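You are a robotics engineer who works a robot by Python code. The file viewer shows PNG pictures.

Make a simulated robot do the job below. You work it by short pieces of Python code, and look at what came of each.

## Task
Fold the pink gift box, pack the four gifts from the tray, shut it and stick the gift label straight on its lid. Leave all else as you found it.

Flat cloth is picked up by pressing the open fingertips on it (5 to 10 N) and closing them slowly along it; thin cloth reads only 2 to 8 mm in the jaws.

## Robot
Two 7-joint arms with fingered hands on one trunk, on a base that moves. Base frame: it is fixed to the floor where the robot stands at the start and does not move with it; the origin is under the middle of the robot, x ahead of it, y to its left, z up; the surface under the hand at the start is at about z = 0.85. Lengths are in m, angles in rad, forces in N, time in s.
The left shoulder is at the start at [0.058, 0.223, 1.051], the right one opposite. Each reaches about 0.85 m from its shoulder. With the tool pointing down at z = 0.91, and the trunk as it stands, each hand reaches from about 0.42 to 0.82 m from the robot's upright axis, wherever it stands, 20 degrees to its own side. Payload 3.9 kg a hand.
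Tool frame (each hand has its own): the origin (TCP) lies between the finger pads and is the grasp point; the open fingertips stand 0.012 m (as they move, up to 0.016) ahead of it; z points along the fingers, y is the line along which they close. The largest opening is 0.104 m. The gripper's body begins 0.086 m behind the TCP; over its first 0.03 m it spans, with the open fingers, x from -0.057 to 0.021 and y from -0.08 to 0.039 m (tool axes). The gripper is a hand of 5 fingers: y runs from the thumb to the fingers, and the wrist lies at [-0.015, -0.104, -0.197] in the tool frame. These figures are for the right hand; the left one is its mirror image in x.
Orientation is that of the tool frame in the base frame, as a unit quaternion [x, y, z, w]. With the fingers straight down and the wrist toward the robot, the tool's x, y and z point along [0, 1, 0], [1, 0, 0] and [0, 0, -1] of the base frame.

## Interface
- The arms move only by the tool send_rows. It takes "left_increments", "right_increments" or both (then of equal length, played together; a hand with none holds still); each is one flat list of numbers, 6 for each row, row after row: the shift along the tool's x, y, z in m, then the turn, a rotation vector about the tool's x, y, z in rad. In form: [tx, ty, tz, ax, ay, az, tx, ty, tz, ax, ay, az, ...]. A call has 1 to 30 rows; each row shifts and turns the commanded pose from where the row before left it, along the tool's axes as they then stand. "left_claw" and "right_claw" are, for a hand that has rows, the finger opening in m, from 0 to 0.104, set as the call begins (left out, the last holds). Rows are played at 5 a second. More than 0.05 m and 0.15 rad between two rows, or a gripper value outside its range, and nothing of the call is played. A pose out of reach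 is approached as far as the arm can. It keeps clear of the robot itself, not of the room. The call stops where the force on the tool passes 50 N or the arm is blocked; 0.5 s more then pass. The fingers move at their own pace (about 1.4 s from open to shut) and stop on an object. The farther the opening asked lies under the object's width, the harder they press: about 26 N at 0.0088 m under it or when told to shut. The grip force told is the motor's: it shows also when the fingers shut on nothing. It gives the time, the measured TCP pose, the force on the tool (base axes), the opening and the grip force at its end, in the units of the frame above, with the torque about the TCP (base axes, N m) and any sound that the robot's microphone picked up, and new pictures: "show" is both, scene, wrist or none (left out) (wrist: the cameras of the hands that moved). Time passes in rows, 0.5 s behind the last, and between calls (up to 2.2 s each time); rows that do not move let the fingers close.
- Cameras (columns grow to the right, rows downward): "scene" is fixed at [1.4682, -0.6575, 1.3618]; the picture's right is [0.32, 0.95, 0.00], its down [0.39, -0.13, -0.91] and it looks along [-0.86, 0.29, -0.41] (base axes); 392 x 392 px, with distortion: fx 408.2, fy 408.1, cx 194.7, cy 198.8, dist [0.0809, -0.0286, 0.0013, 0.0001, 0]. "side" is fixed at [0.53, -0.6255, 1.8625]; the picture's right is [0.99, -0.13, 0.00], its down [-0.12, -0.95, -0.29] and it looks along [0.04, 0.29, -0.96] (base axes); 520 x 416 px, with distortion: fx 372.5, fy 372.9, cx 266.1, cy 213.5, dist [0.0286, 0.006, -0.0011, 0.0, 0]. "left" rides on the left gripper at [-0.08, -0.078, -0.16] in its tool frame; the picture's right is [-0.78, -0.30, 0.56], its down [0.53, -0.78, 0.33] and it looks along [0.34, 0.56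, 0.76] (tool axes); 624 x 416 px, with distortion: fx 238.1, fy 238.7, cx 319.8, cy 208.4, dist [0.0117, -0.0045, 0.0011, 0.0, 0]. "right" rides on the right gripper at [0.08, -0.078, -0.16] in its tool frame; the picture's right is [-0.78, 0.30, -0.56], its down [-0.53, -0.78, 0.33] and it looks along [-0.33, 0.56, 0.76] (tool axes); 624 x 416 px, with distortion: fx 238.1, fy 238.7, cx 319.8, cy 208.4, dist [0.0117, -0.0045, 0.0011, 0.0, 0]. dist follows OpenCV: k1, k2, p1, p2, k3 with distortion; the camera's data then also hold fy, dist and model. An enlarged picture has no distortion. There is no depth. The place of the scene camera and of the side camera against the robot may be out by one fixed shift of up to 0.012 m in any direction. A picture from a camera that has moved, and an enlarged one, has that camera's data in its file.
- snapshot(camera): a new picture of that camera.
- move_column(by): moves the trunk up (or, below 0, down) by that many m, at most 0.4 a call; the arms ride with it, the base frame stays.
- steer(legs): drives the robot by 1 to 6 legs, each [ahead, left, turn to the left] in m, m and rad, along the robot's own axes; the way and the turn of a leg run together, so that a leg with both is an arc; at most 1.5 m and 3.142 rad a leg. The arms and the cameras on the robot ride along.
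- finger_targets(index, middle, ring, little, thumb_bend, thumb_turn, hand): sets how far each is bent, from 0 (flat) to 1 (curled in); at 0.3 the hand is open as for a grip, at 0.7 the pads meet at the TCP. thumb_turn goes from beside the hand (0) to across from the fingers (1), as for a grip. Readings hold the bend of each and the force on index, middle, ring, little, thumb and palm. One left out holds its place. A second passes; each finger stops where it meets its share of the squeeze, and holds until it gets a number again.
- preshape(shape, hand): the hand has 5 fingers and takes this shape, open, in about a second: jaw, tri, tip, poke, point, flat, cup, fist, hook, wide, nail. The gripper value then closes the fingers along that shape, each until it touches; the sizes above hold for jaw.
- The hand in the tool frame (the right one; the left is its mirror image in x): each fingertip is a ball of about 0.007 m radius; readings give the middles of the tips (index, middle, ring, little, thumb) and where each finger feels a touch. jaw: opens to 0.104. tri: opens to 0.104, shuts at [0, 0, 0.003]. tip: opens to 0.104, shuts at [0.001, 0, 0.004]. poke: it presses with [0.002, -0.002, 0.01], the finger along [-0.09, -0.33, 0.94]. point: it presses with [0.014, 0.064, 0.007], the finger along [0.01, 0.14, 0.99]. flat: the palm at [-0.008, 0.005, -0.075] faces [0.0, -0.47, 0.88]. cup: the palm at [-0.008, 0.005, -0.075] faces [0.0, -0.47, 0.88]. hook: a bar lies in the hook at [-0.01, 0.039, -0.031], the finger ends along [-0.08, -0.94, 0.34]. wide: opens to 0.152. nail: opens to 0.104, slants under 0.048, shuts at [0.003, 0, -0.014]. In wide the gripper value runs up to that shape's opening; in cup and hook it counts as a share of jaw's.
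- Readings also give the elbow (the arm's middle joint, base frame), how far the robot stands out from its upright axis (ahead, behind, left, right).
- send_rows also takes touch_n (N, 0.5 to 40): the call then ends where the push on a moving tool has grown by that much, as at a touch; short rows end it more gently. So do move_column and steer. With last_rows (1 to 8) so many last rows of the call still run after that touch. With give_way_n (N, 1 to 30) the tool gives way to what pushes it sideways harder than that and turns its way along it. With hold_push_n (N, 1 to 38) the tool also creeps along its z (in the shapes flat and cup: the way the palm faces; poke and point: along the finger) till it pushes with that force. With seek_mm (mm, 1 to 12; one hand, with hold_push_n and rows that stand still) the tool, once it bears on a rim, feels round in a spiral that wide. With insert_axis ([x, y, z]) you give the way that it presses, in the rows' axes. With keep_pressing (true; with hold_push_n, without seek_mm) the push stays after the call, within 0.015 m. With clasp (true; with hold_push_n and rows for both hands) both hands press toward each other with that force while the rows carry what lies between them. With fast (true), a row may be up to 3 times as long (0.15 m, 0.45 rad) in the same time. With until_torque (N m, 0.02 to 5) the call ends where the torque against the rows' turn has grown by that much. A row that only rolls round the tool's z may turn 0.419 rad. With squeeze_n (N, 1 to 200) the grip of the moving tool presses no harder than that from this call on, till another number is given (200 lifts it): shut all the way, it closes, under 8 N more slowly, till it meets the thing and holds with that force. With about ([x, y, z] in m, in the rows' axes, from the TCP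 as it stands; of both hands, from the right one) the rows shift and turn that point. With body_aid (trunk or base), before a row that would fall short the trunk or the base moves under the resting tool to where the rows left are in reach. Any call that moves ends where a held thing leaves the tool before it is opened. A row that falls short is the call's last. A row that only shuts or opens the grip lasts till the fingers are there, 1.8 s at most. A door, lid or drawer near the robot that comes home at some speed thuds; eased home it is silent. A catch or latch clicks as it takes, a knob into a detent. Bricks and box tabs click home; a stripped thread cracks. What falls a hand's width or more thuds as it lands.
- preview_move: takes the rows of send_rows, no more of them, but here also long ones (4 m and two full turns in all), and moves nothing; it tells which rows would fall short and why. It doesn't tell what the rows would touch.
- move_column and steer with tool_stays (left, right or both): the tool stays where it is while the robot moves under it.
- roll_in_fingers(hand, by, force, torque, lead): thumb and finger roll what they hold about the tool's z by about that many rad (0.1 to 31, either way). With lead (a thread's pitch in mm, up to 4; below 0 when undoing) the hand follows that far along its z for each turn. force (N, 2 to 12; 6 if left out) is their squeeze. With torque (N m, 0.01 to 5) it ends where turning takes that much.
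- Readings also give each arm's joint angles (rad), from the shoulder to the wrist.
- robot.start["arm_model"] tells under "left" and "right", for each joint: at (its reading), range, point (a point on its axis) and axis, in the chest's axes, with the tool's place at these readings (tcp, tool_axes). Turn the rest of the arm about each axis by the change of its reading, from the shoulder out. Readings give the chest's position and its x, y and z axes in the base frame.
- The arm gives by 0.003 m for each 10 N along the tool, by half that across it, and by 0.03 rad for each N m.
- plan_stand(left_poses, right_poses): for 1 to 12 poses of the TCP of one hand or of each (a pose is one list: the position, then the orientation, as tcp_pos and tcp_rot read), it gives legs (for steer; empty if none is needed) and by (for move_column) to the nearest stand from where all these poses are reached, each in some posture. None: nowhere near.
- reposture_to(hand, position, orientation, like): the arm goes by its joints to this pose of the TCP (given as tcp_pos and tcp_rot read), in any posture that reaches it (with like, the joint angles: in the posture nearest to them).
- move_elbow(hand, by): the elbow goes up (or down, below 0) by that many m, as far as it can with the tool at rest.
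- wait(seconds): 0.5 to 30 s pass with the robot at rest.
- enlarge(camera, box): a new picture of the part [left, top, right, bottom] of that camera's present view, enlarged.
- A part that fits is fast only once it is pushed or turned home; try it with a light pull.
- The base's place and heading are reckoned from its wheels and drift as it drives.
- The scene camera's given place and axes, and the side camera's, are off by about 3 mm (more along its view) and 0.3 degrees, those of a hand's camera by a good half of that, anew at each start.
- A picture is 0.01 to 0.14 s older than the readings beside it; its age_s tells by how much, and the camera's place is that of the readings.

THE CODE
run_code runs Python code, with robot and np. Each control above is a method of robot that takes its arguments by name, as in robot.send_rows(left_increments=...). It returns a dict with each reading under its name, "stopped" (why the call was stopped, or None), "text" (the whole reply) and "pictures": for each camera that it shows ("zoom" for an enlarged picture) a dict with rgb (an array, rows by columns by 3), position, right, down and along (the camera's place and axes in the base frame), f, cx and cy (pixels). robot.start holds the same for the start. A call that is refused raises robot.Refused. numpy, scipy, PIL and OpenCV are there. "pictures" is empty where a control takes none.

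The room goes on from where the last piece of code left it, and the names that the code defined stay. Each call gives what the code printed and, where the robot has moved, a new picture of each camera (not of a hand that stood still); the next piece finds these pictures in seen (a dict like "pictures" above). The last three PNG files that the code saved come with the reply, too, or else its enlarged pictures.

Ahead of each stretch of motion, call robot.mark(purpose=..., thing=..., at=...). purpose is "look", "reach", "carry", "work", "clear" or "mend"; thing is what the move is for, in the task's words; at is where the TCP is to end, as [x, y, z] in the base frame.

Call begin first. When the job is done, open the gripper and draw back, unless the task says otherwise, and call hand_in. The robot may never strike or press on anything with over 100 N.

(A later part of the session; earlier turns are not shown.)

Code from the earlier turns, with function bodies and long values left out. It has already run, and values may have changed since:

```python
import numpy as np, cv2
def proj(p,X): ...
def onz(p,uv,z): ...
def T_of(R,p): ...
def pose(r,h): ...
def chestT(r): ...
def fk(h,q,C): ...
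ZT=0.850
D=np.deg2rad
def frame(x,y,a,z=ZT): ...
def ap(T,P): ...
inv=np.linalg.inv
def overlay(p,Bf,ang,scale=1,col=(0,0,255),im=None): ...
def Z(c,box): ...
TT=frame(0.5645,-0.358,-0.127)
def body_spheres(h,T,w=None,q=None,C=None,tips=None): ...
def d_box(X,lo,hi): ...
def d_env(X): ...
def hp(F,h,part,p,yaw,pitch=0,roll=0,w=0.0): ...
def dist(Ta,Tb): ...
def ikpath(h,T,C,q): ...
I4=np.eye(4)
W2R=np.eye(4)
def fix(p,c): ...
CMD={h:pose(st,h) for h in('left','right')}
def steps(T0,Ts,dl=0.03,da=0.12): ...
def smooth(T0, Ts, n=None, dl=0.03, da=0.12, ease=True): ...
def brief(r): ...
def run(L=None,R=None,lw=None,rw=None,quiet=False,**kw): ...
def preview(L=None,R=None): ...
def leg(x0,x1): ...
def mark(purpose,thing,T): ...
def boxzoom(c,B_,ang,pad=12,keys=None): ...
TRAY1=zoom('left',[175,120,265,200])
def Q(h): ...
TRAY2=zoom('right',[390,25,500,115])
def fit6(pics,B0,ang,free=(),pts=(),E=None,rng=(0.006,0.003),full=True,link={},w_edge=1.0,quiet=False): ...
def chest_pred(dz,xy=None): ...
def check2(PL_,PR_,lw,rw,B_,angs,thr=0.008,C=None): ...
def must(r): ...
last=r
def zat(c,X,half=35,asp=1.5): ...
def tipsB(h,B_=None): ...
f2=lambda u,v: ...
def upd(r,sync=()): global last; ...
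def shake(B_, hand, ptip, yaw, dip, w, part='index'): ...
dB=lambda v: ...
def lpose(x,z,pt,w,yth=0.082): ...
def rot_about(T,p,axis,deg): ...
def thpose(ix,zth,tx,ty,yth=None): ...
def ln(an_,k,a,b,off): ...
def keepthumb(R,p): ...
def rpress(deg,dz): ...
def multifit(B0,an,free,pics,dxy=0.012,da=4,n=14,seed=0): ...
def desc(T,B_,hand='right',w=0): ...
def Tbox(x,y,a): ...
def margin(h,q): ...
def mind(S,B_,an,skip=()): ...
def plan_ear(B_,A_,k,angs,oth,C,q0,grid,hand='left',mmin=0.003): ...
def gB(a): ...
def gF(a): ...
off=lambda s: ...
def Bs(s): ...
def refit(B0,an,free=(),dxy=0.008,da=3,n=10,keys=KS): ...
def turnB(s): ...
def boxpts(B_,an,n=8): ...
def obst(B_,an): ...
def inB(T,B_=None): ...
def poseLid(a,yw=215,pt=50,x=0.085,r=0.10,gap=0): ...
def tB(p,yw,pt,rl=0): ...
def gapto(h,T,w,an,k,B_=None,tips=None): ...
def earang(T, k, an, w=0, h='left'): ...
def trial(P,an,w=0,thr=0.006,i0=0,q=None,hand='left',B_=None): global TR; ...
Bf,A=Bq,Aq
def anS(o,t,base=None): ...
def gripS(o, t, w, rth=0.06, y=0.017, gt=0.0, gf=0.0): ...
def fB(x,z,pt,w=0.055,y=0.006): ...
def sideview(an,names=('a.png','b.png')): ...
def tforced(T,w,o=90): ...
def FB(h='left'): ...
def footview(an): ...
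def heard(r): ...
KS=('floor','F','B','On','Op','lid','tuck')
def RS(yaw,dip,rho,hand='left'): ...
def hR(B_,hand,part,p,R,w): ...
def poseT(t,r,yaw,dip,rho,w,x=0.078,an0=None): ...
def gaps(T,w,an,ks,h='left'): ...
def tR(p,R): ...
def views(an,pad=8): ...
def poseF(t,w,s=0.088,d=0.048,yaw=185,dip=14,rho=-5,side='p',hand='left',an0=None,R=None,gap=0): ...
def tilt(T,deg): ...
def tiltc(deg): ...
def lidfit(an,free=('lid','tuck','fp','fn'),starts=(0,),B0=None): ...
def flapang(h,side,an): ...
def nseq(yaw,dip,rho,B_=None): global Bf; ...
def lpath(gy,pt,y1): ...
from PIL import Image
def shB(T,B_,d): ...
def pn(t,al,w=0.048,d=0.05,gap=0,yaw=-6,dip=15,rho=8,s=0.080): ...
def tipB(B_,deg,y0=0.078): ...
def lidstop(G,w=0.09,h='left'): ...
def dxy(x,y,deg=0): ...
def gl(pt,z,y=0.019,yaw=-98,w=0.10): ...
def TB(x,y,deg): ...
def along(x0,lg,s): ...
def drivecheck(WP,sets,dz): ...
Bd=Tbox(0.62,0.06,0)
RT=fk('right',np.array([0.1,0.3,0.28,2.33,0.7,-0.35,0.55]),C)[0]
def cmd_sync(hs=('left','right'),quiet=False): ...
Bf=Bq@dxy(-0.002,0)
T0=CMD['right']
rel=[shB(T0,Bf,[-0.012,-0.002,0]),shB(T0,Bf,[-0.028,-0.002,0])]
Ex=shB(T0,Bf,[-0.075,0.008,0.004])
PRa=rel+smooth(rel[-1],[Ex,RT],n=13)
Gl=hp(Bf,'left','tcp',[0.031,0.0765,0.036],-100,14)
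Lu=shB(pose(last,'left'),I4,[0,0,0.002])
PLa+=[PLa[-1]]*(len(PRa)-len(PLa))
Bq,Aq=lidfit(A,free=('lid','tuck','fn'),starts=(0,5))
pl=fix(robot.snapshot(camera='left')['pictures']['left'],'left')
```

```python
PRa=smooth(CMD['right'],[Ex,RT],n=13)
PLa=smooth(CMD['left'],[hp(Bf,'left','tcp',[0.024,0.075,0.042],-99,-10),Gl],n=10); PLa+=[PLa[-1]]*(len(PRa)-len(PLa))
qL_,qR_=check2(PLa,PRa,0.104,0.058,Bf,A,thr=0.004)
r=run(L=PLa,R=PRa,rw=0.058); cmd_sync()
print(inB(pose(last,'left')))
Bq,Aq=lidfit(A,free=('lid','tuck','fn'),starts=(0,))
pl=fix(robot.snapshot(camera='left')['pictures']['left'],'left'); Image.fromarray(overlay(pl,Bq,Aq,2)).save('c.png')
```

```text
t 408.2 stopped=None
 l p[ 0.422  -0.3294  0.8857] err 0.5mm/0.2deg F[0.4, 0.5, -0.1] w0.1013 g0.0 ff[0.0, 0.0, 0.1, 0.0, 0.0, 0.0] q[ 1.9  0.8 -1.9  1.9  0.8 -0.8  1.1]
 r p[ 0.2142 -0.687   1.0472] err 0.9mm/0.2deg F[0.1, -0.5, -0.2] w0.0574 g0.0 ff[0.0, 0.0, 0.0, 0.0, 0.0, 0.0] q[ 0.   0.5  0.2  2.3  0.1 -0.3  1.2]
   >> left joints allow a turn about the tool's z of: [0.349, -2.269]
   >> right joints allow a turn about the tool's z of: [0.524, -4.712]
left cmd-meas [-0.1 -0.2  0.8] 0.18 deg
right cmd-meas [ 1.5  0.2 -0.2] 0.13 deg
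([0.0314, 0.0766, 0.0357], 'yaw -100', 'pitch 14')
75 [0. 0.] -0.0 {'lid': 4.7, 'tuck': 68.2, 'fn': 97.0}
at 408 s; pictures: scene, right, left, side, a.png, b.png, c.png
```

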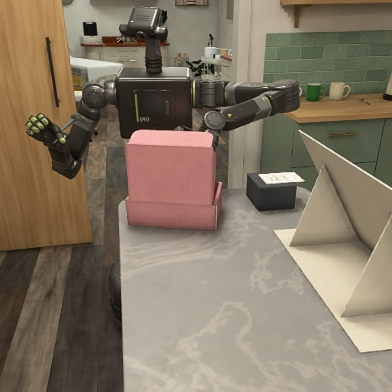

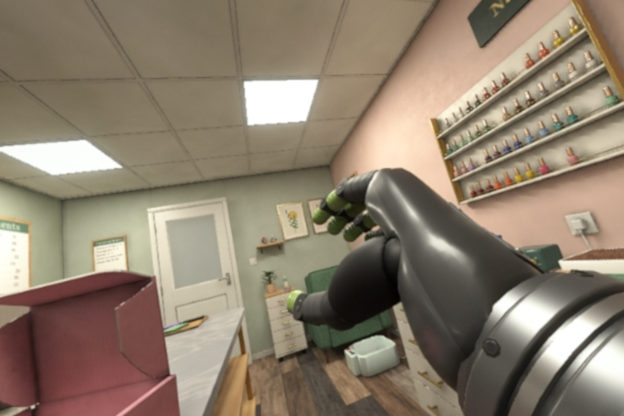

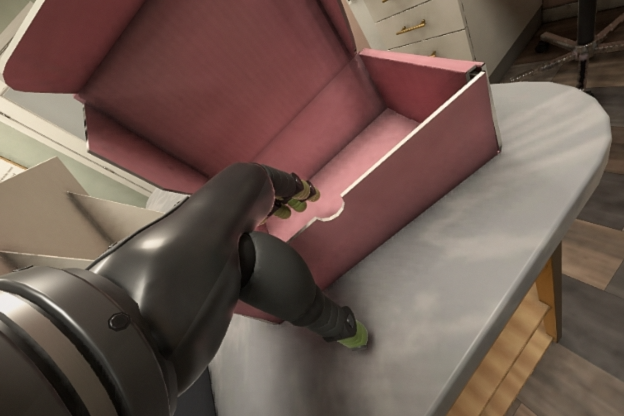

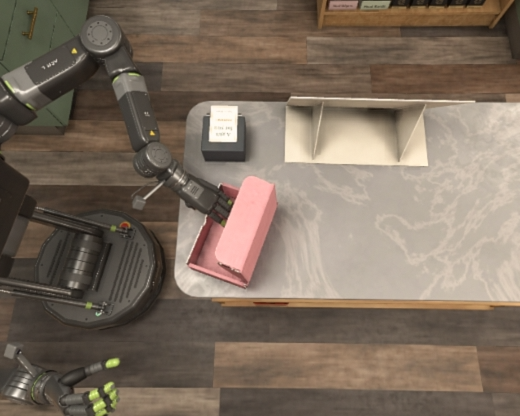

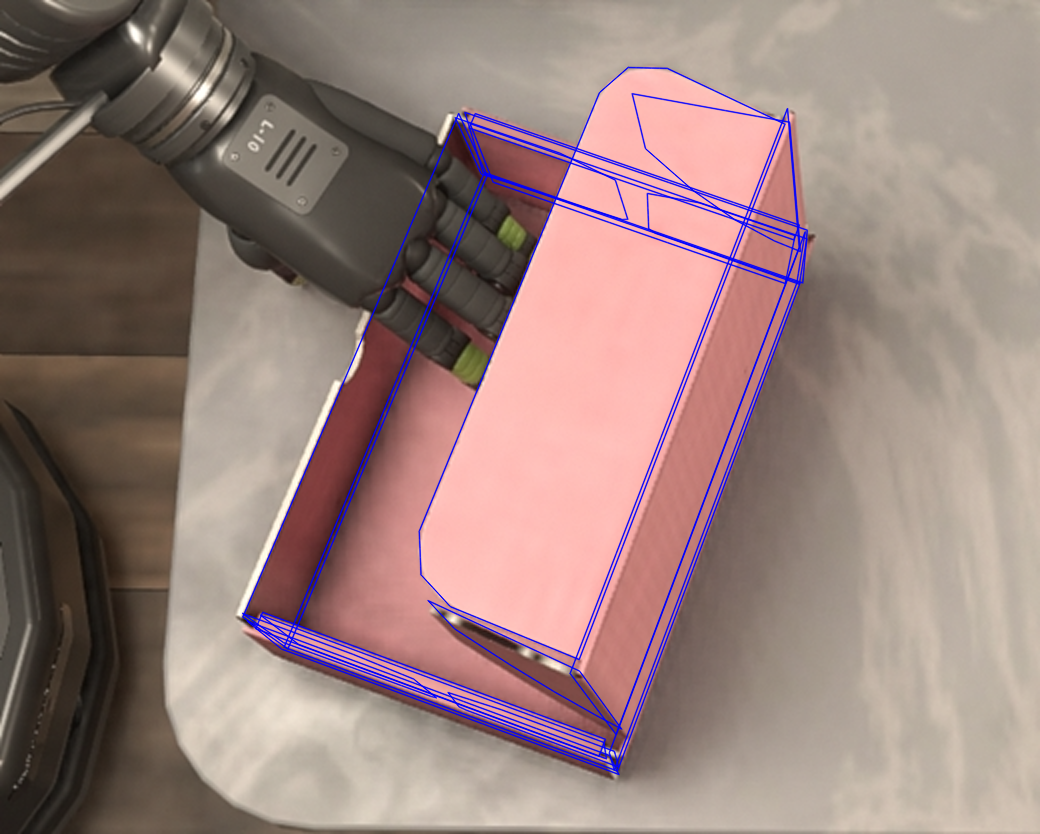

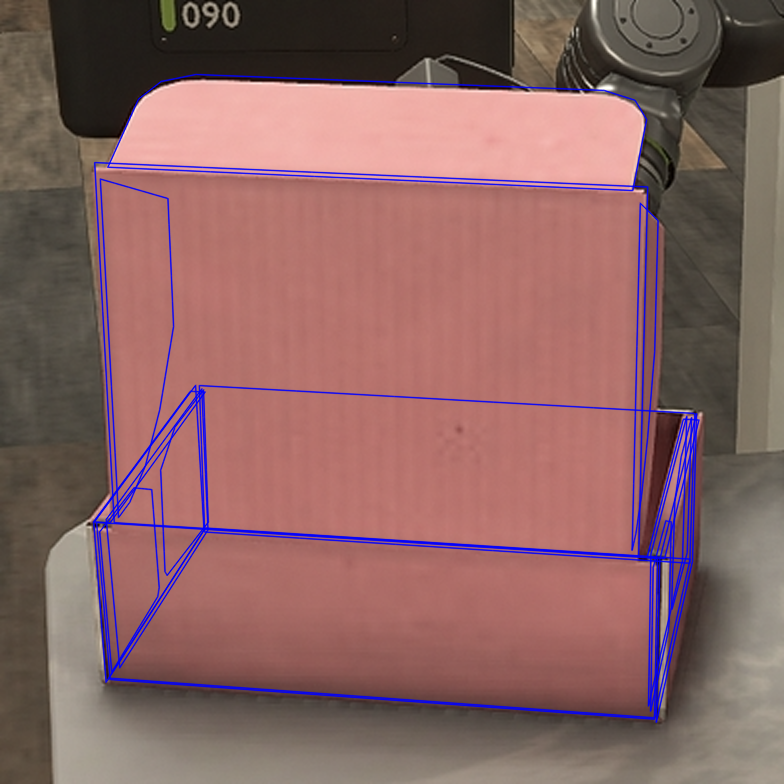

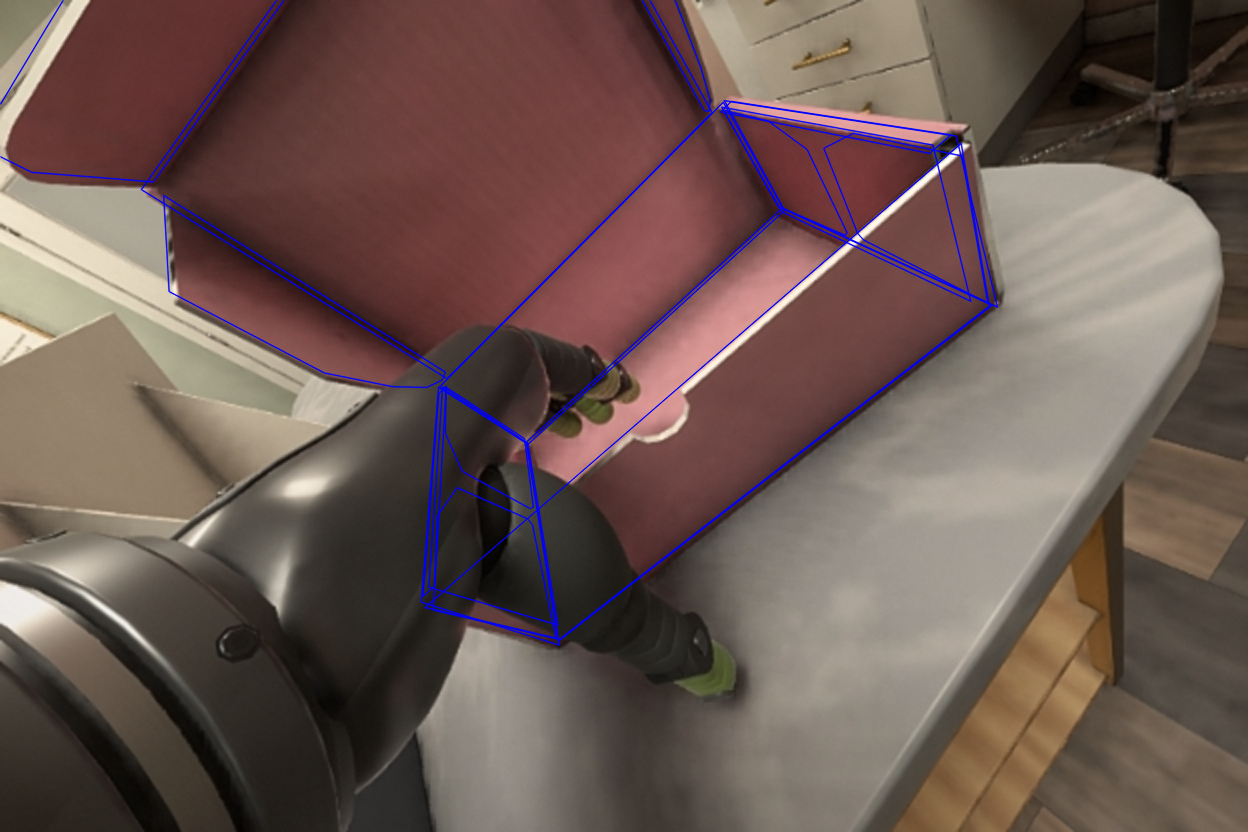

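```python
A.update(lid=4.7,tuck=67,fn=96); Bf=Bq
r=must(run(L=[CMD['left']],lw=0.0,squeeze_n=26))
print(r.get('left_touch'))
mark('carry','gift box',shB(CMD['left'],I4,[0,0,0.16]))
r=robot.move_column(by=0.16); upd(r,('left','right')); brief(r); cmd_sync()
Bl=shB(Bf,I4,[0,0,0.16])
pics=[boxzoom('side',Bl,A,keys=KS+('fp','fn'),pad=14),boxzoom('scene',Bl,A,keys=KS+('fp','fn'),pad=14)]
B6,A6=fit6(pics,Bl,A,free=('lid',),full=True,rng=(0.012,0.006,0.003))
Image.fromarray(overlay(pics[0],B6,A6,2)).save('a.png'); Image.fromarray(overlay(pics[1],B6,A6,2)).save('b.png')
print(last['chest position'],last['right_elbow'],last['left_elbow'],last['stands out'])
```

```text
t 413.2 stopped=None
 l p[ 0.4224 -0.3289  0.8862] err 0.9mm/0.3deg F[0.8, -0.9, 0.5] w0.0000 g25.5 ff[15.2, 4.6, 3.0, 0.0, 23.0, 0.0] q[ 1.9  0.8 -1.9  1.9  0.8 -0.8  1.1]
 r p[ 0.2147 -0.6871  1.0471] err 1.0mm/0.2deg F[0.0, -0.2, -0.6] w0.0574 g0.2 ff[0.1, 0.1, 0.0, 0.1, 0.0, 0.0] q[ 0.1  0.5  0.2  2.3  0.1 -0.3  1.2]
   >> left joints allow a turn about the tool's z of: [0.349, -2.269]
[[-0.0066, -0.0016, 0.0032], [0.0097, -0.0036, 0.0022], [0.0271, -0.0056, -0.0008], None, [-0.0001, -0.005, 0.0024]]
t 415.8 stopped=None
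 l p[ 0.4231 -0.3298  1.0464] err 0.0mm/0.0deg F[-1.1, 0.6, -0.5] w0.0000 g26.2 ff[15.7, 4.7, 3.3, 0.1, 23.8, 0.0] q[ 1.2  0.7 -1.2  1.8  0.8 -1.   0.7]
 r p[ 0.2157 -0.6871  1.2068] err 0.0mm/0.0deg F[-0.3, 0.8, -0.2] w0.0574 g0.0 ff[0.0, 0.1, 0.0, 0.0, 0.0, 0.0] q[ 0.   0.4  0.2  2.2  0.4 -0.3  0.9]
left cmd-meas [-1.6  0.5 -0.1] 0.36 deg
right cmd-meas [-0.   0.3  0.2] 0.23 deg
fit [ 0.4747 -0.3887  1.0069] zyx [61.  -3.   0.9] {'lid': 4.7} n [44, 35] med 0.48 pts 
[-0.1943, -0.2794, 1.247] [-0.2351, -0.6388, 0.9506] [0.2005, 0.0481, 1.1633] [0.634, 0.326, 0.508, 0.422]
at 416 s; pictures: scene, right, left, side, a.png, b.png
```

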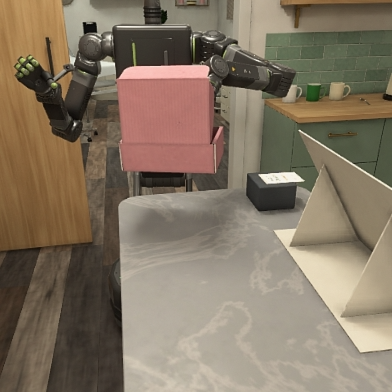

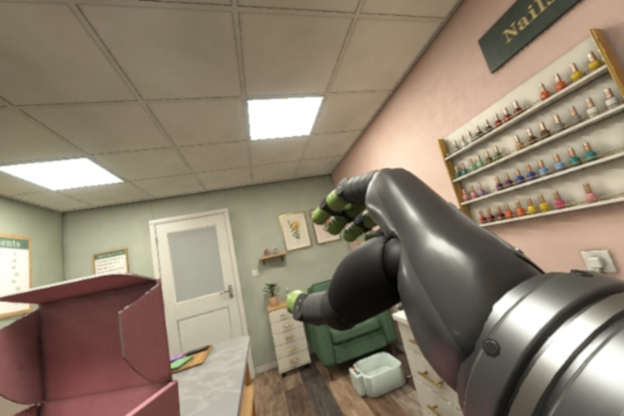

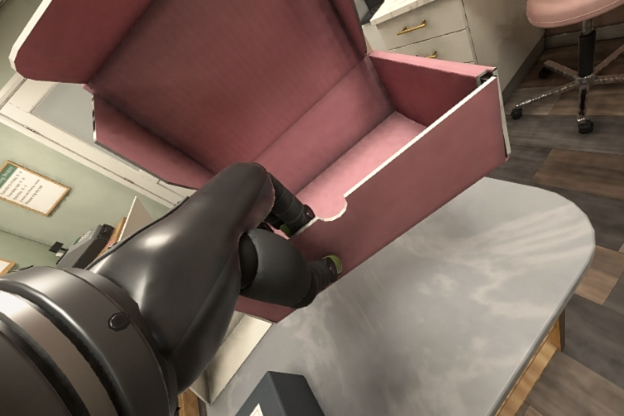

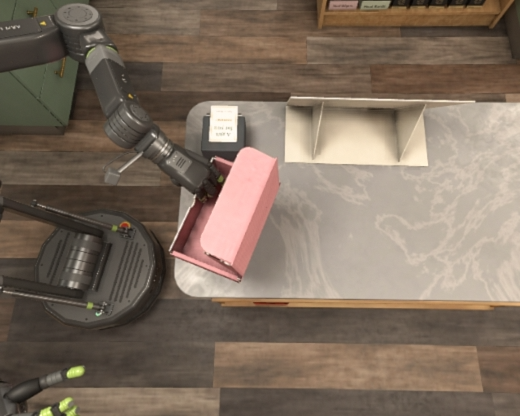

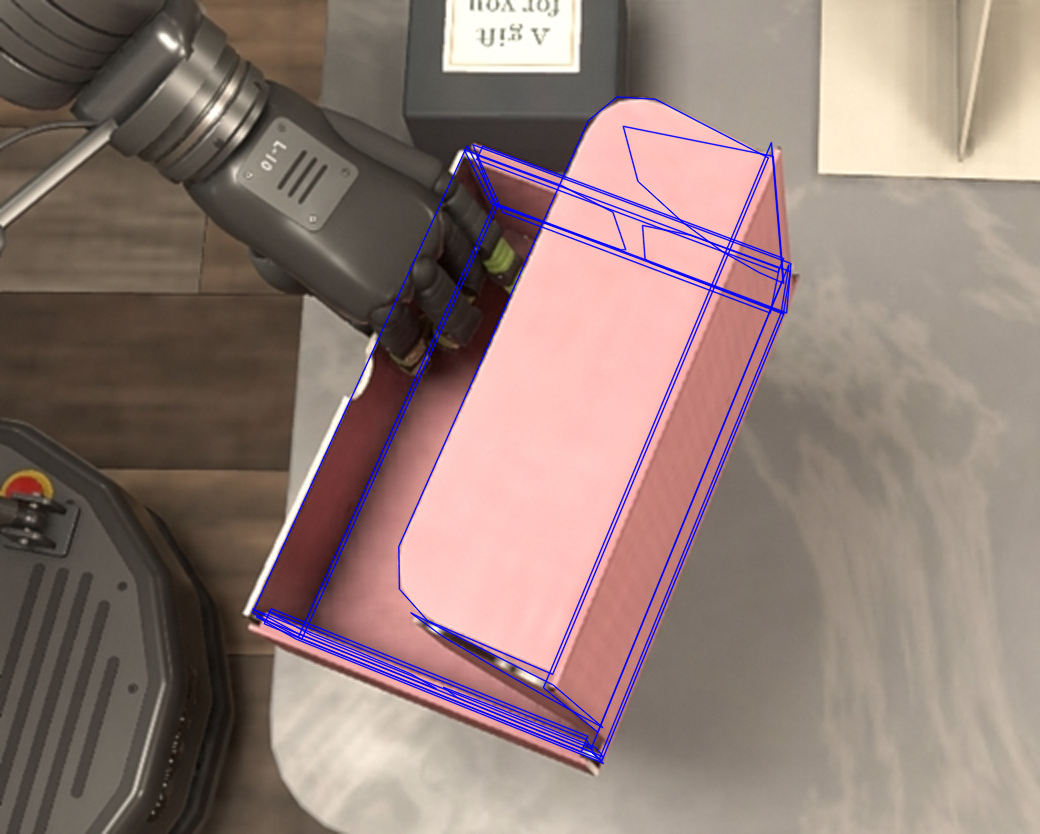

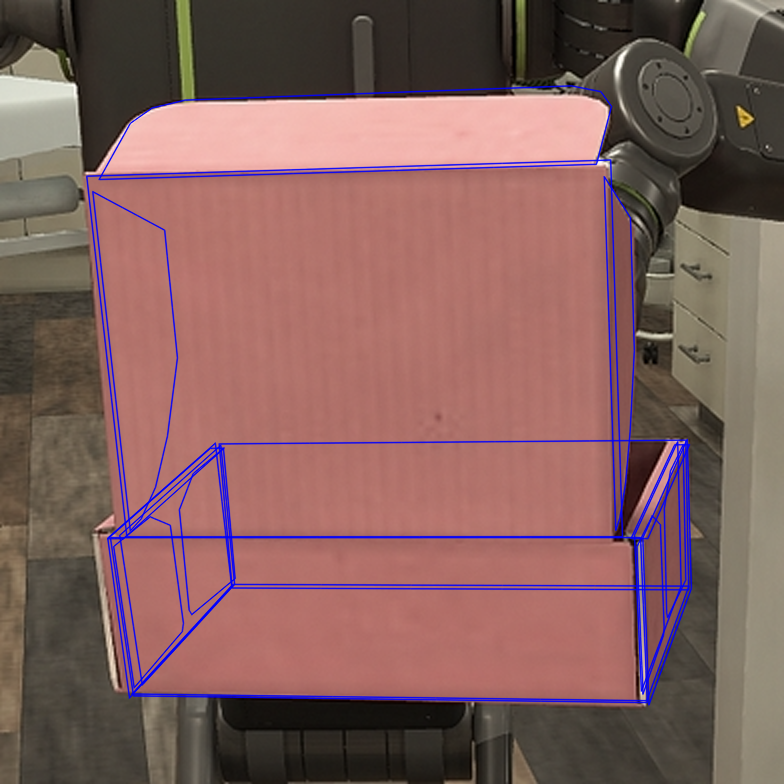

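```python
Gin=inv(B6)@pose(last,'left'); print(inB(pose(last,'left'),B6))
C=chestT(last); SL=body_spheres('left',pose(last,'left'),0.002,Q('left'),C); SR=body_spheres('right',pose(last,'right'),0.058,Q('right'),C); bp=boxpts(B6,A)
_d_env0=d_env
def d_env(X):
    o=_d_env0(X); Y=ap(inv(TT),X)
    o['cab']=d_box(Y,[-2,0.72,-0.85],[-1.02,2.0,0.25]); o['shelf']=d_box(Y,[0.28,1.44,-0.85],[1.55,2,1.5]); return o
WP=[np.array(last['robot x, y, heading']),TB(-0.755,0.22,24),TB(-0.61,0.50,33),TB(-0.22,0.82,8),TB(0.50,0.84,-8),TB(0.80,0.745,-90)]
res=drivecheck(WP,{'R':SR,'L':SL,'box':(np.c_[bp,np.zeros(len(bp))],['b']*len(bp))},0)
print({k:v for k,v in res.items() if v[0]<0.15})
LG=[leg(a,b) for a,b in zip(WP,WP[1:])]; print(np.round(LG,3))
```

```text
([0.0285, 0.0743, 0.037], 'yaw -98', 'pitch 16')
{('R', 'table'): (0.049, 'upper', 2, 0.6), ('R', 'disp'): (0.021, 'upper', 2, 0.65), ('R', 'sign'): (0.089, 'littleTip', 4, 1.0), ('L', 'disp'): (0.109, 'thumbTip', 0, 0.3), ('L', 'shelf'): (0.084, 'upper', 3, 0.4), ('box', 'disp'): (0.076, 'b', 0, 0.75), ('box', 'sign'): (0.038, 'b', 0, 0.25), 'base-table': (0.08, 4, 1.0), 'tail': (0.111, 2, 0.4)}
[[ 0.011  0.253  0.598]
 [ 0.261  0.177  0.157]
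 [ 0.481  0.164 -0.436]
 [ 0.722  0.02  -0.279]
 [ 0.293  0.179 -1.431]]
at 416 s; pictures: none, as the robot has not moved
```

```python
WP=[np.array(last['robot x, y, heading']),TB(-0.80,0.20,22),TB(-0.65,0.56,26),TB(-0.24,0.87,6),TB(0.50,0.83,-12),TB(0.80,0.745,-90)]
res=drivecheck(WP,{'R':SR,'L':SL,'box':(np.c_[bp,np.zeros(len(bp))],['b']*len(bp))},0)
print({k:v for k,v in res.items() if v[0]<0.15})
LG=[leg(a,b) for a,b in zip(WP,WP[1:])]; print(np.round(LG,3))
```

```text
{('R', 'table'): (0.084, 'upper', 4, 0.0), ('R', 'disp'): (0.078, 'fore', 2, 0.5), ('R', 'sign'): (0.089, 'littleTip', 4, 1.0), ('L', 'disp'): (0.109, 'thumbTip', 0, 0.3), ('L', 'shelf'): (0.062, 'upper', 3, 0.35), ('box', 'disp'): (0.076, 'b', 0, 0.85), ('box', 'sign'): (0.052, 'b', 0, 0.3), 'base-table': (0.08, 4, 1.0), 'tail': (0.033, 2, 0.3)}
[[-4.100e-02  2.370e-01  5.630e-01]
 [ 2.840e-01  2.680e-01  7.000e-02]
 [ 4.820e-01  1.860e-01 -3.490e-01]
 [ 7.440e-01 -1.000e-03 -3.140e-01]
 [ 2.760e-01  1.940e-01 -1.361e+00]]
at 416 s; pictures: none, as the robot has not moved
```

```python
WP=[np.array(last['robot x, y, heading']),TB(-0.795,0.20,22),TB(-0.645,0.55,26),TB(-0.24,0.855,5),TB(0.42,0.82,-12),TB(0.80,0.745,-90)]
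res=drivecheck(WP,{'R':SR,'L':SL,'box':(np.c_[bp,np.zeros(len(bp))],['b']*len(bp))},0)
print({k:v for k,v in res.items() if v[0]<0.09})
LG=[leg(a,b) for a,b in zip(WP,WP[1:])]
mark('carry','gift box',Bd@Gin)
r=robot.steer(legs=LG[:4]); upd(r,('left','right')); brief(r)
print(r['robot x, y, heading'],WP[4]); print(W2R.round(4))
```

```text
{('R', 'table'): (0.077, 'upper', 4, 0.0), ('R', 'disp'): (0.069, 'fore', 2, 0.5), ('R', 'sign'): (0.082, 'upper', 3, 1.0), ('L', 'shelf'): (0.086, 'upper', 3, 0.35), ('box', 'disp'): (0.076, 'b', 0, 0.85), ('box', 'sign'): (0.05, 'b', 0, 0.3), 'base-table': (0.08, 4, 1.0), 'tail': (0.039, 2, 0.3)}
t 426.6 stopped=None
 l p[1.686  0.3427 1.047 ] err 0.0mm/0.0deg F[0.1, 0.3, 0.2] w0.0000 g26.0 ff[14.6, 7.8, 2.5, 0.0, 25.1, 0.0] q[ 1.2  0.7 -1.2  1.8  0.8 -1.   0.7]
 r p[ 1.4681 -0.0081  1.2072] err 0.0mm/0.0deg F[0.3, 0.6, -0.1] w0.0574 g0.1 ff[0.0, 0.0, 0.0, 0.1, 0.0, 0.1] q[ 0.   0.4  0.2  2.2  0.4 -0.3  0.9]
[1.0964, 0.4024, -0.34] [ 1.08664161  0.40074354 -0.33843626]
[[ 1.e+00  2.e-03  0.e+00  9.e-04]
 [-2.e-03  1.e+00  0.e+00  7.e-04]
 [ 0.e+00  0.e+00  1.e+00  0.e+00]
 [ 0.e+00  0.e+00  0.e+00  1.e+00]]
at 427 s; pictures: scene, right, left, side
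```

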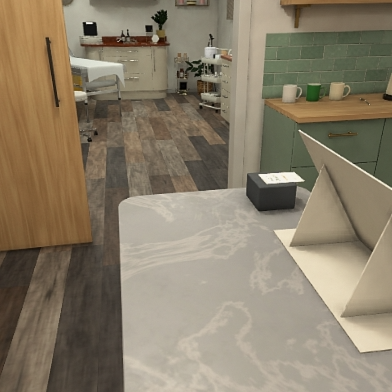

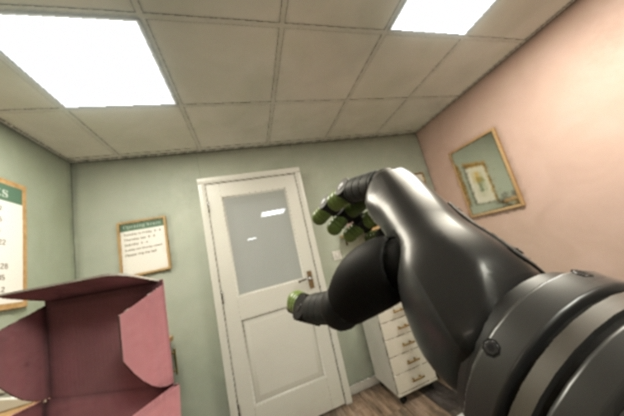

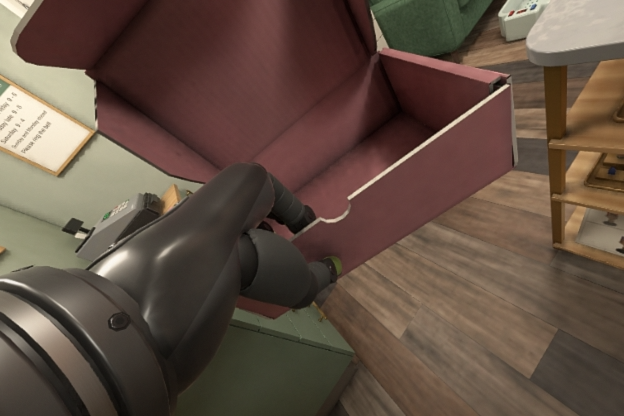

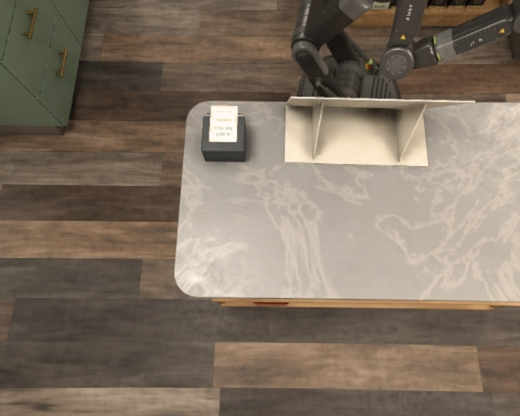

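```python
C=chestT(last); _,P,Ax=fk('right',Q('right'),C)
z=Z('side',[280,0,520,130]); im=cv2.resize(z['rgb'],None,fx=2,fy=2,interpolation=cv2.INTER_CUBIC)
def draw(im,p,X,s,col=(255,0,0),line=False,closed=False):
    uv=(proj(p,np.atleast_2d(X))+0.5)*s-0.5
    if line:
        ok=(np.abs(uv)<4000).all(1); cv2.polylines(im,[np.round(uv[ok]*16).astype(np.int32)],closed,col,1,cv2.LINE_AA,4)
    else:
        for u in uv: cv2.circle(im,tuple(np.round(u*16).astype(int).tolist()),48,col,1,cv2.LINE_AA,4)
    return uv
draw(im,z,np.array(P),2); draw(im,z,np.array(P),2,line=True); draw(im,z,np.array(last['right_elbow']),2,(0,255,0))
x_,y_,a_=last['robot x, y, heading']; t=np.linspace(0,2*np.pi,60); draw(im,z,np.c_[x_+0.25*np.cos(t),y_+0.25*np.sin(t),0*t+0.2],2,(0,255,255),True)
Image.fromarray(im).save('a.png')
def tableline():
    r=0.075; out=[]
    for (cx,cy),a0 in (((1.06-r,0.385-r),0),((-0.247+r,0.385-r),90),((-0.247+r,-0.207+r),180),((1.06-r,-0.207+r),270)):
        for a in np.linspace(a0,a0+90,8): out.append([cx+r*np.cos(D(a)),cy+r*np.sin(D(a)),0])
    out=np.array(out+out[:1]); return ap(TT,np.vstack([np.linspace(a,b,8) for a,b in zip(out,out[1:])]))
zl=Z('left',[444,0,624,120]); im=cv2.resize(zl['rgb'],None,fx=2,fy=2,interpolation=cv2.INTER_CUBIC); draw(im,zl,tableline(),2,line=True); Image.fromarray(im).save('b.png')
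```

```text
at 427 s; pictures: a.png, b.png
```

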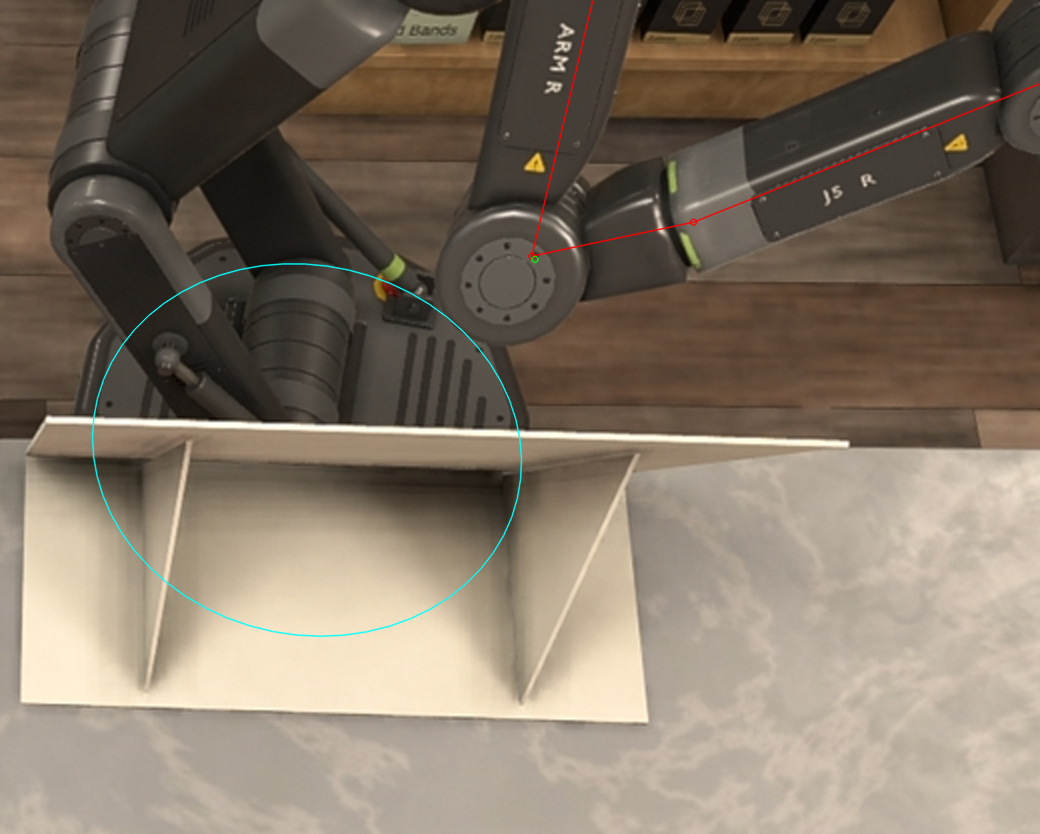

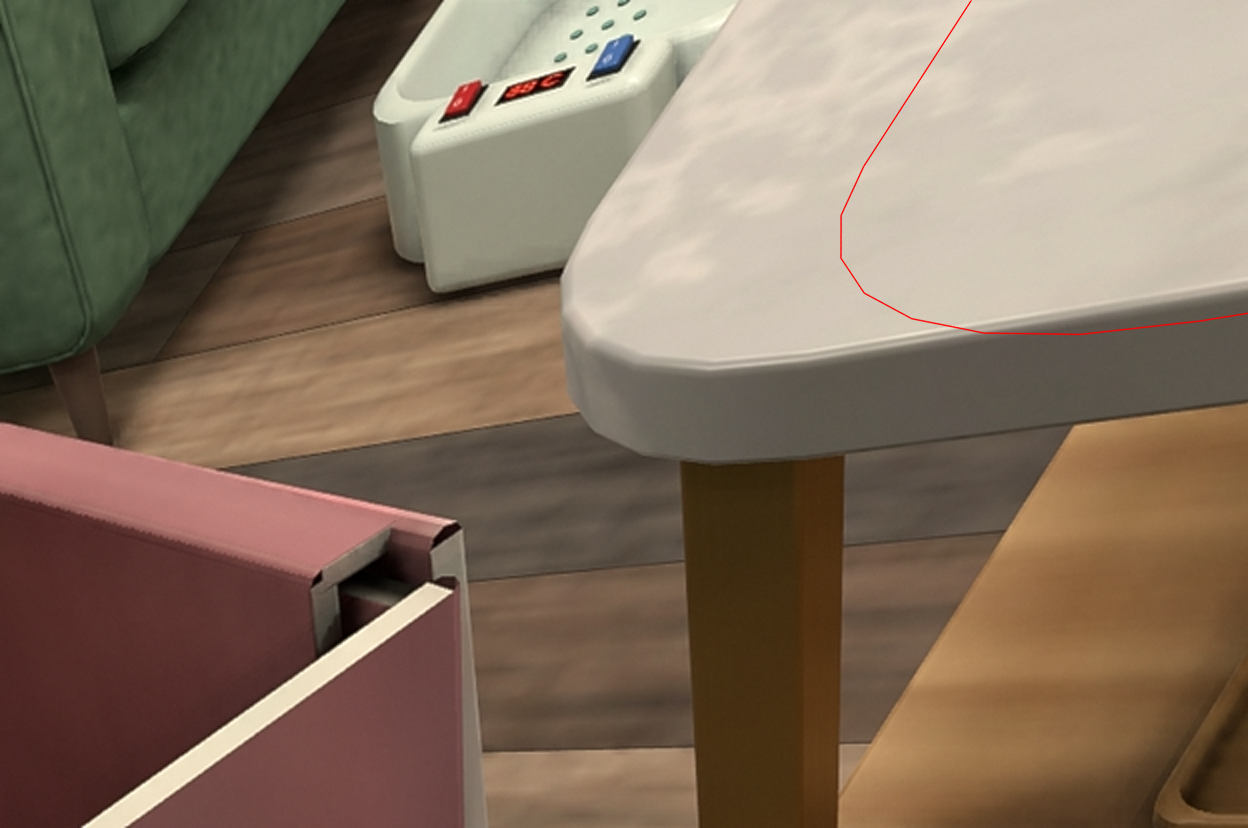

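```python
for uv in ((735,0),(650,130),(585,230),(900,336),(1100,300),(1240,279)):
    print(uv,ap(inv(TT),onz(zl,np.array(uv)/2,ZT-0.001)).round(3))
for nm,p in (('a.png',TRAY1),('c.png',TRAY2)):
    print(ap(inv(TT),p['position']).round(3),p['rgb'].shape); im=cv2.resize(p['rgb'],None,fx=2,fy=2,interpolation=cv2.INTER_CUBIC); draw(im,p,tableline(),2,line=True); Image.fromarray(im).save(nm)
```

```text
(735, 0) [[ 1.116e+00  2.220e-01 -1.000e-03]]
(650, 130) [[ 1.115e+00  2.710e-01 -1.000e-03]]
(585, 230) [[ 1.115e+00  3.080e-01 -1.000e-03]]
(900, 336) [[ 1.032e+00  3.730e-01 -1.000e-03]]
(1100, 300) [[ 1.002e+00  3.720e-01 -1.000e-03]]
(1240, 279) [[ 0.983  0.373 -0.001]]
[-0.216 -0.071  0.535] (414, 624, 3)
[-0.083  0.01   0.245] (414, 624, 3)
at 427 s; pictures: a.png, c.png
```

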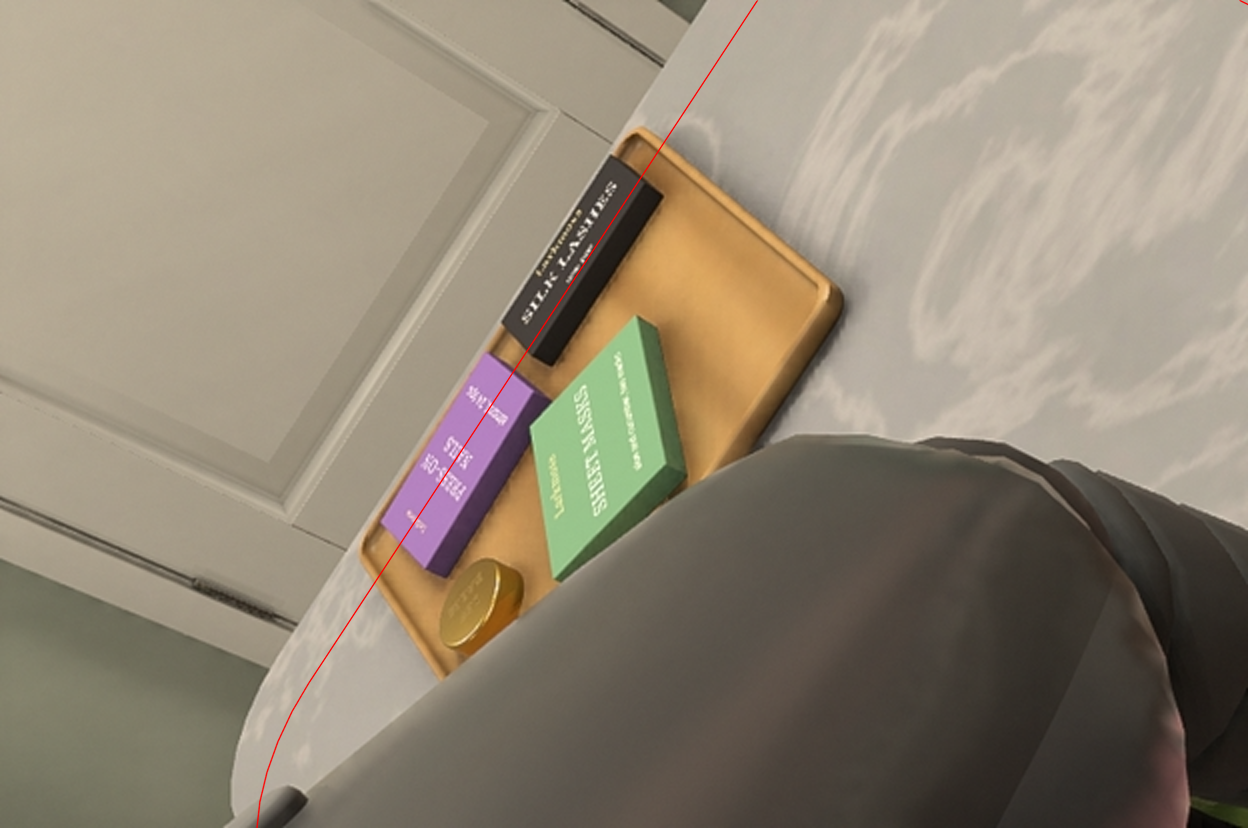

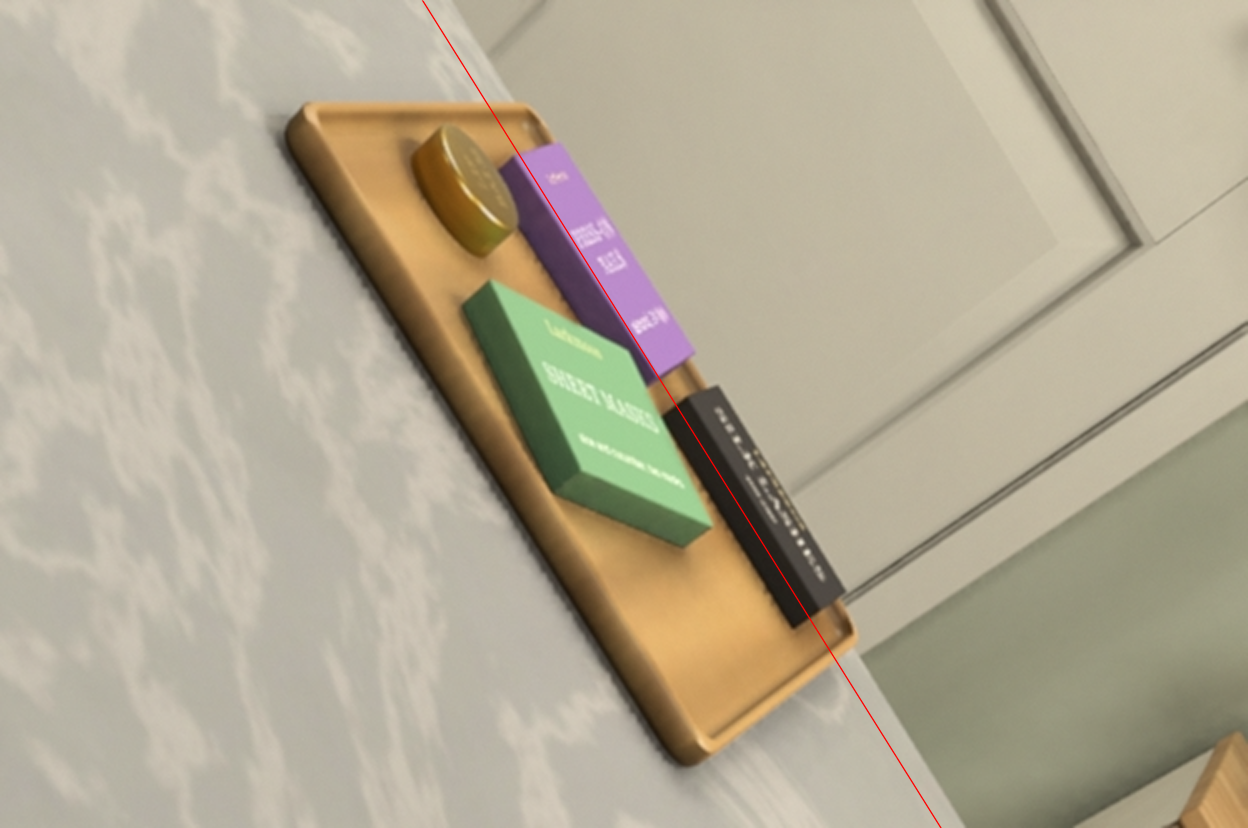

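```python
def oT(p,uv,h,s=2): return ap(inv(TT),onz(p,(np.array(uv,float)+0.5)/s-0.5,ZT+h))[:,:2].round(3)
print('edge',oT(TRAY1,[(707,0),(640,100),(300,622)],0).tolist(), oT(TRAY2,[(445,0),(500,75),(865,660),(958,826)],0).tolist())
print('tray',oT(TRAY1,[(640,125),(838,282),(358,548)],0.014).tolist(),oT(TRAY2,[(305,100),(535,103),(862,642),(706,756)],0.014).tolist())
G1={'black':[(611,155),(644,184),(535,355),(503,323)],'purple':[(488,352),(534,392),(428,569),(382,524)],'green':[(638,316),(667,461),(555,578),(529,425)],'tin':[(487,560),(452,647),(445,600),(497,600)]}
G2={'black':[(845,594),(815,604),(690,394),(717,386)],'purple':[(694,354),(655,362),(520,154),(560,143)],'green':[(711,526),(580,470),(490,281),(628,348)]}
for k in G1: print(k,oT(TRAY1,G1[k],0.026).tolist())
for k in G2: print(k,oT(TRAY2,G2[k],0.026).tolist())
```

```text
edge [[1.109, -0.089], [1.111, -0.028], [1.108, 0.296]] [[1.091, 0.299], [1.102, 0.263], [1.101, -0.029], [1.085, -0.11]]
tray [[1.06, -0.019], [0.807, -0.02], [1.064, 0.237]] [[0.803, 0.238], [1.058, 0.235], [1.044, -0.02], [0.791, -0.016]]
black [[1.039, 0.0], [0.991, 0.0], [0.988, 0.097], [1.037, 0.098]]
purple [[1.033, 0.113], [0.967, 0.109], [0.957, 0.206], [1.027, 0.212]]
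green [[0.92, 0.048], [0.821, 0.086], [0.847, 0.159], [0.952, 0.122]]
tin [[0.911, 0.18], [0.893, 0.219], [0.925, 0.208], [0.881, 0.188]]
black [[1.003, 0.0], [0.956, 0.004], [0.964, 0.096], [1.005, 0.095]]
purple [[1.001, 0.11], [0.946, 0.112], [0.94, 0.202], [0.998, 0.206]]
green [[0.892, 0.048], [0.794, 0.085], [0.822, 0.156], [0.924, 0.12]]
at 427 s; pictures: none, as the robot has not moved
```

```python
print(last['chest position'],last['chest axes'],last['robot x, y, heading']); print(chest_pred(0).round(3)); print(chestT(last).round(3))
_d0=_d_env0
Bd=Tbox(0.645,0.09,0)
TF=TT.copy()
tg={'set':Bd@Gin,'n':hp(Bd,'left','tcp',[-0.035,0,0.015],-95,0),'nUp':hp(Bd,'left','tcp',[-0.035,0.03,0.11],-95,10),'p':hp(Bd,'left','tcp',[0.06,0,0.015],-95,0),
    'lid0':hp(Bd,'left','tcp',[0.0,-0.02,0.20],-100,0),'green':hp(TF,'left','tcp',[0.885,0.104,0.014],-111,0),'tin':hp(TF,'left','tcp',[0.90,0.20,0.014],-150,0),'purple':hp(TF,'left','tcp',[0.995,0.16,0.014],-180,0),'black':hp(TF,'left','tcp',[1.015,0.05,0.014],-180,0)}
R0=frame(*last['robot x, y, heading'],0)
for st,dz in (((0.80,0.70,-90),-0.09),((0.76,0.69,-90),-0.09),((0.76,0.69,-85),-0.09),((0.78,0.69,-90),-0.06),((0.78,0.69,-90),-0.12)):
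    xy=TB(*st); Cd=chest_pred(dz,xy); M=frame(*xy,0)@inv(R0); q=Q('left'); Tp=shB(M@pose(last,'left'),I4,[0,0,dz]); out=[]
    for k,T in tg.items():
        for Ti in steps(Tp,[T]): q,e,_=ikpath('left',Ti,Cd,q)
        Tp=T; out.append('%s e%.0f q2 %.1f q4 %.1f q6 %.1f'%(k,e*1000,q[1],q[3],q[5]))
    S=np.c_[ap(M,SR0[0][:,:3]),SR0[0][:,3]] if 'SR0' in globals() else None
    SR0=body_spheres('right',pose(last,'right'),0.058,Q('right'),chestT(last)); X=ap(M,SR0[0][:,:3])
    print(st,dz,'R-sign %.3f'%(d_env(X)['sign']-SR0[0][:,3]).min(),out)
```

```text
[1.0707, 0.4138, 1.2474] [[0.9427, -0.3335, -0.0051], [0.3335, 0.9427, 0.0001], [0.0048, -0.0018, 1.0]] [1.0964, 0.4024, -0.34]
[[ 0.941  0.333 -0.05   1.055]
 [-0.333  0.943  0.018  0.415]
 [ 0.053  0.     0.999  1.247]
 [ 0.     0.     0.     1.   ]]
[[ 0.943  0.334  0.005  1.071]
 [-0.334  0.943 -0.002  0.414]
 [-0.005  0.     1.     1.247]
 [ 0.     0.     0.     1.   ]]
(0.8, 0.7, -90) -0.09 R-sign 0.073 ['set e0 q2 0.0 q4 1.5 q6 -1.4', 'n e10 q2 -0.4 q4 0.6 q6 -1.1', 'nUp e0 q2 -0.3 q4 1.0 q6 -1.3', 'p e0 q2 -0.1 q4 1.0 q6 -1.2', 'lid0 e0 q2 -0.3 q4 0.5 q6 -1.3', 'green e0 q2 0.5 q4 1.5 q6 -1.0', 'tin e0 q2 0.7 q4 1.7 q6 -0.9', 'purple e0 q2 0.7 q4 1.2 q6 -1.3', 'black e17 q2 0.3 q4 0.3 q6 -1.5']
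(0.76, 0.69, -90) -0.09 R-sign 0.067 ['set e0 q2 0.1 q4 1.7 q6 -1.4', 'n e0 q2 -0.3 q4 0.8 q6 -1.2', 'nUp e0 q2 -0.1 q4 1.2 q6 -1.4', 'p e0 q2 0.1 q4 1.2 q6 -1.3', 'lid0 e0 q2 -0.1 q4 0.9 q6 -1.4', 'green e0 q2 0.6 q4 1.5 q6 -1.0', 'tin e0 q2 0.8 q4 1.7 q6 -0.9', 'purple e0 q2 0.8 q4 1.2 q6 -1.3', 'black e16 q2 0.4 q4 0.3 q6 -1.5']
(0.76, 0.69, -85) -0.09 R-sign 0.050 ['set e0 q2 0.1 q4 1.6 q6 -1.4', 'n e3 q2 -0.4 q4 0.7 q6 -1.1', 'nUp e0 q2 -0.2 q4 1.1 q6 -1.3', 'p e0 q2 -0.0 q4 1.1 q6 -1.2', 'lid0 e0 q2 -0.3 q4 0.7 q6 -1.3', 'green e0 q2 0.5 q4 1.4 q6 -1.0', 'tin e0 q2 0.7 q4 1.7 q6 -0.9', 'purple e0 q2 0.6 q4 1.1 q6 -1.4', 'black e28 q2 0.3 q4 0.3 q6 -1.5']
(0.78, 0.69, -90) -0.06 R-sign 0.067 ['set e0 q2 0.1 q4 1.5 q6 -1.3', 'n e2 q2 -0.4 q4 0.5 q6 -1.0', 'nUp e0 q2 -0.2 q4 1.1 q6 -1.3', 'p e0 q2 -0.0 q4 1.0 q6 -1.1', 'lid0 e0 q2 -0.2 q4 0.7 q6 -1.3', 'green e0 q2 0.5 q4 1.4 q6 -1.0', 'tin e0 q2 0.8 q4 1.7 q6 -0.9', 'purple e0 q2 0.7 q4 1.1 q6 -1.3', 'black e22 q2 0.3 q4 0.3 q6 -1.4']
(0.78, 0.69, -90) -0.12 R-sign 0.067 ['set e0 q2 0.1 q4 1.7 q6 -1.5', 'n e0 q2 -0.3 q4 0.8 q6 -1.3', 'nUp e0 q2 -0.2 q4 1.2 q6 -1.5', 'p e0 q2 0.0 q4 1.2 q6 -1.3', 'lid0 e0 q2 -0.2 q4 0.8 q6 -1.4', 'green e0 q2 0.6 q4 1.6 q6 -1.1', 'tin e0 q2 0.8 q4 1.8 q6 -1.0', 'purple e0 q2 0.8 q4 1.3 q6 -1.3', 'black e5 q2 0.3 q4 0.3 q6 -1.5']
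at 427 s; pictures: none, as the robot has not moved
```

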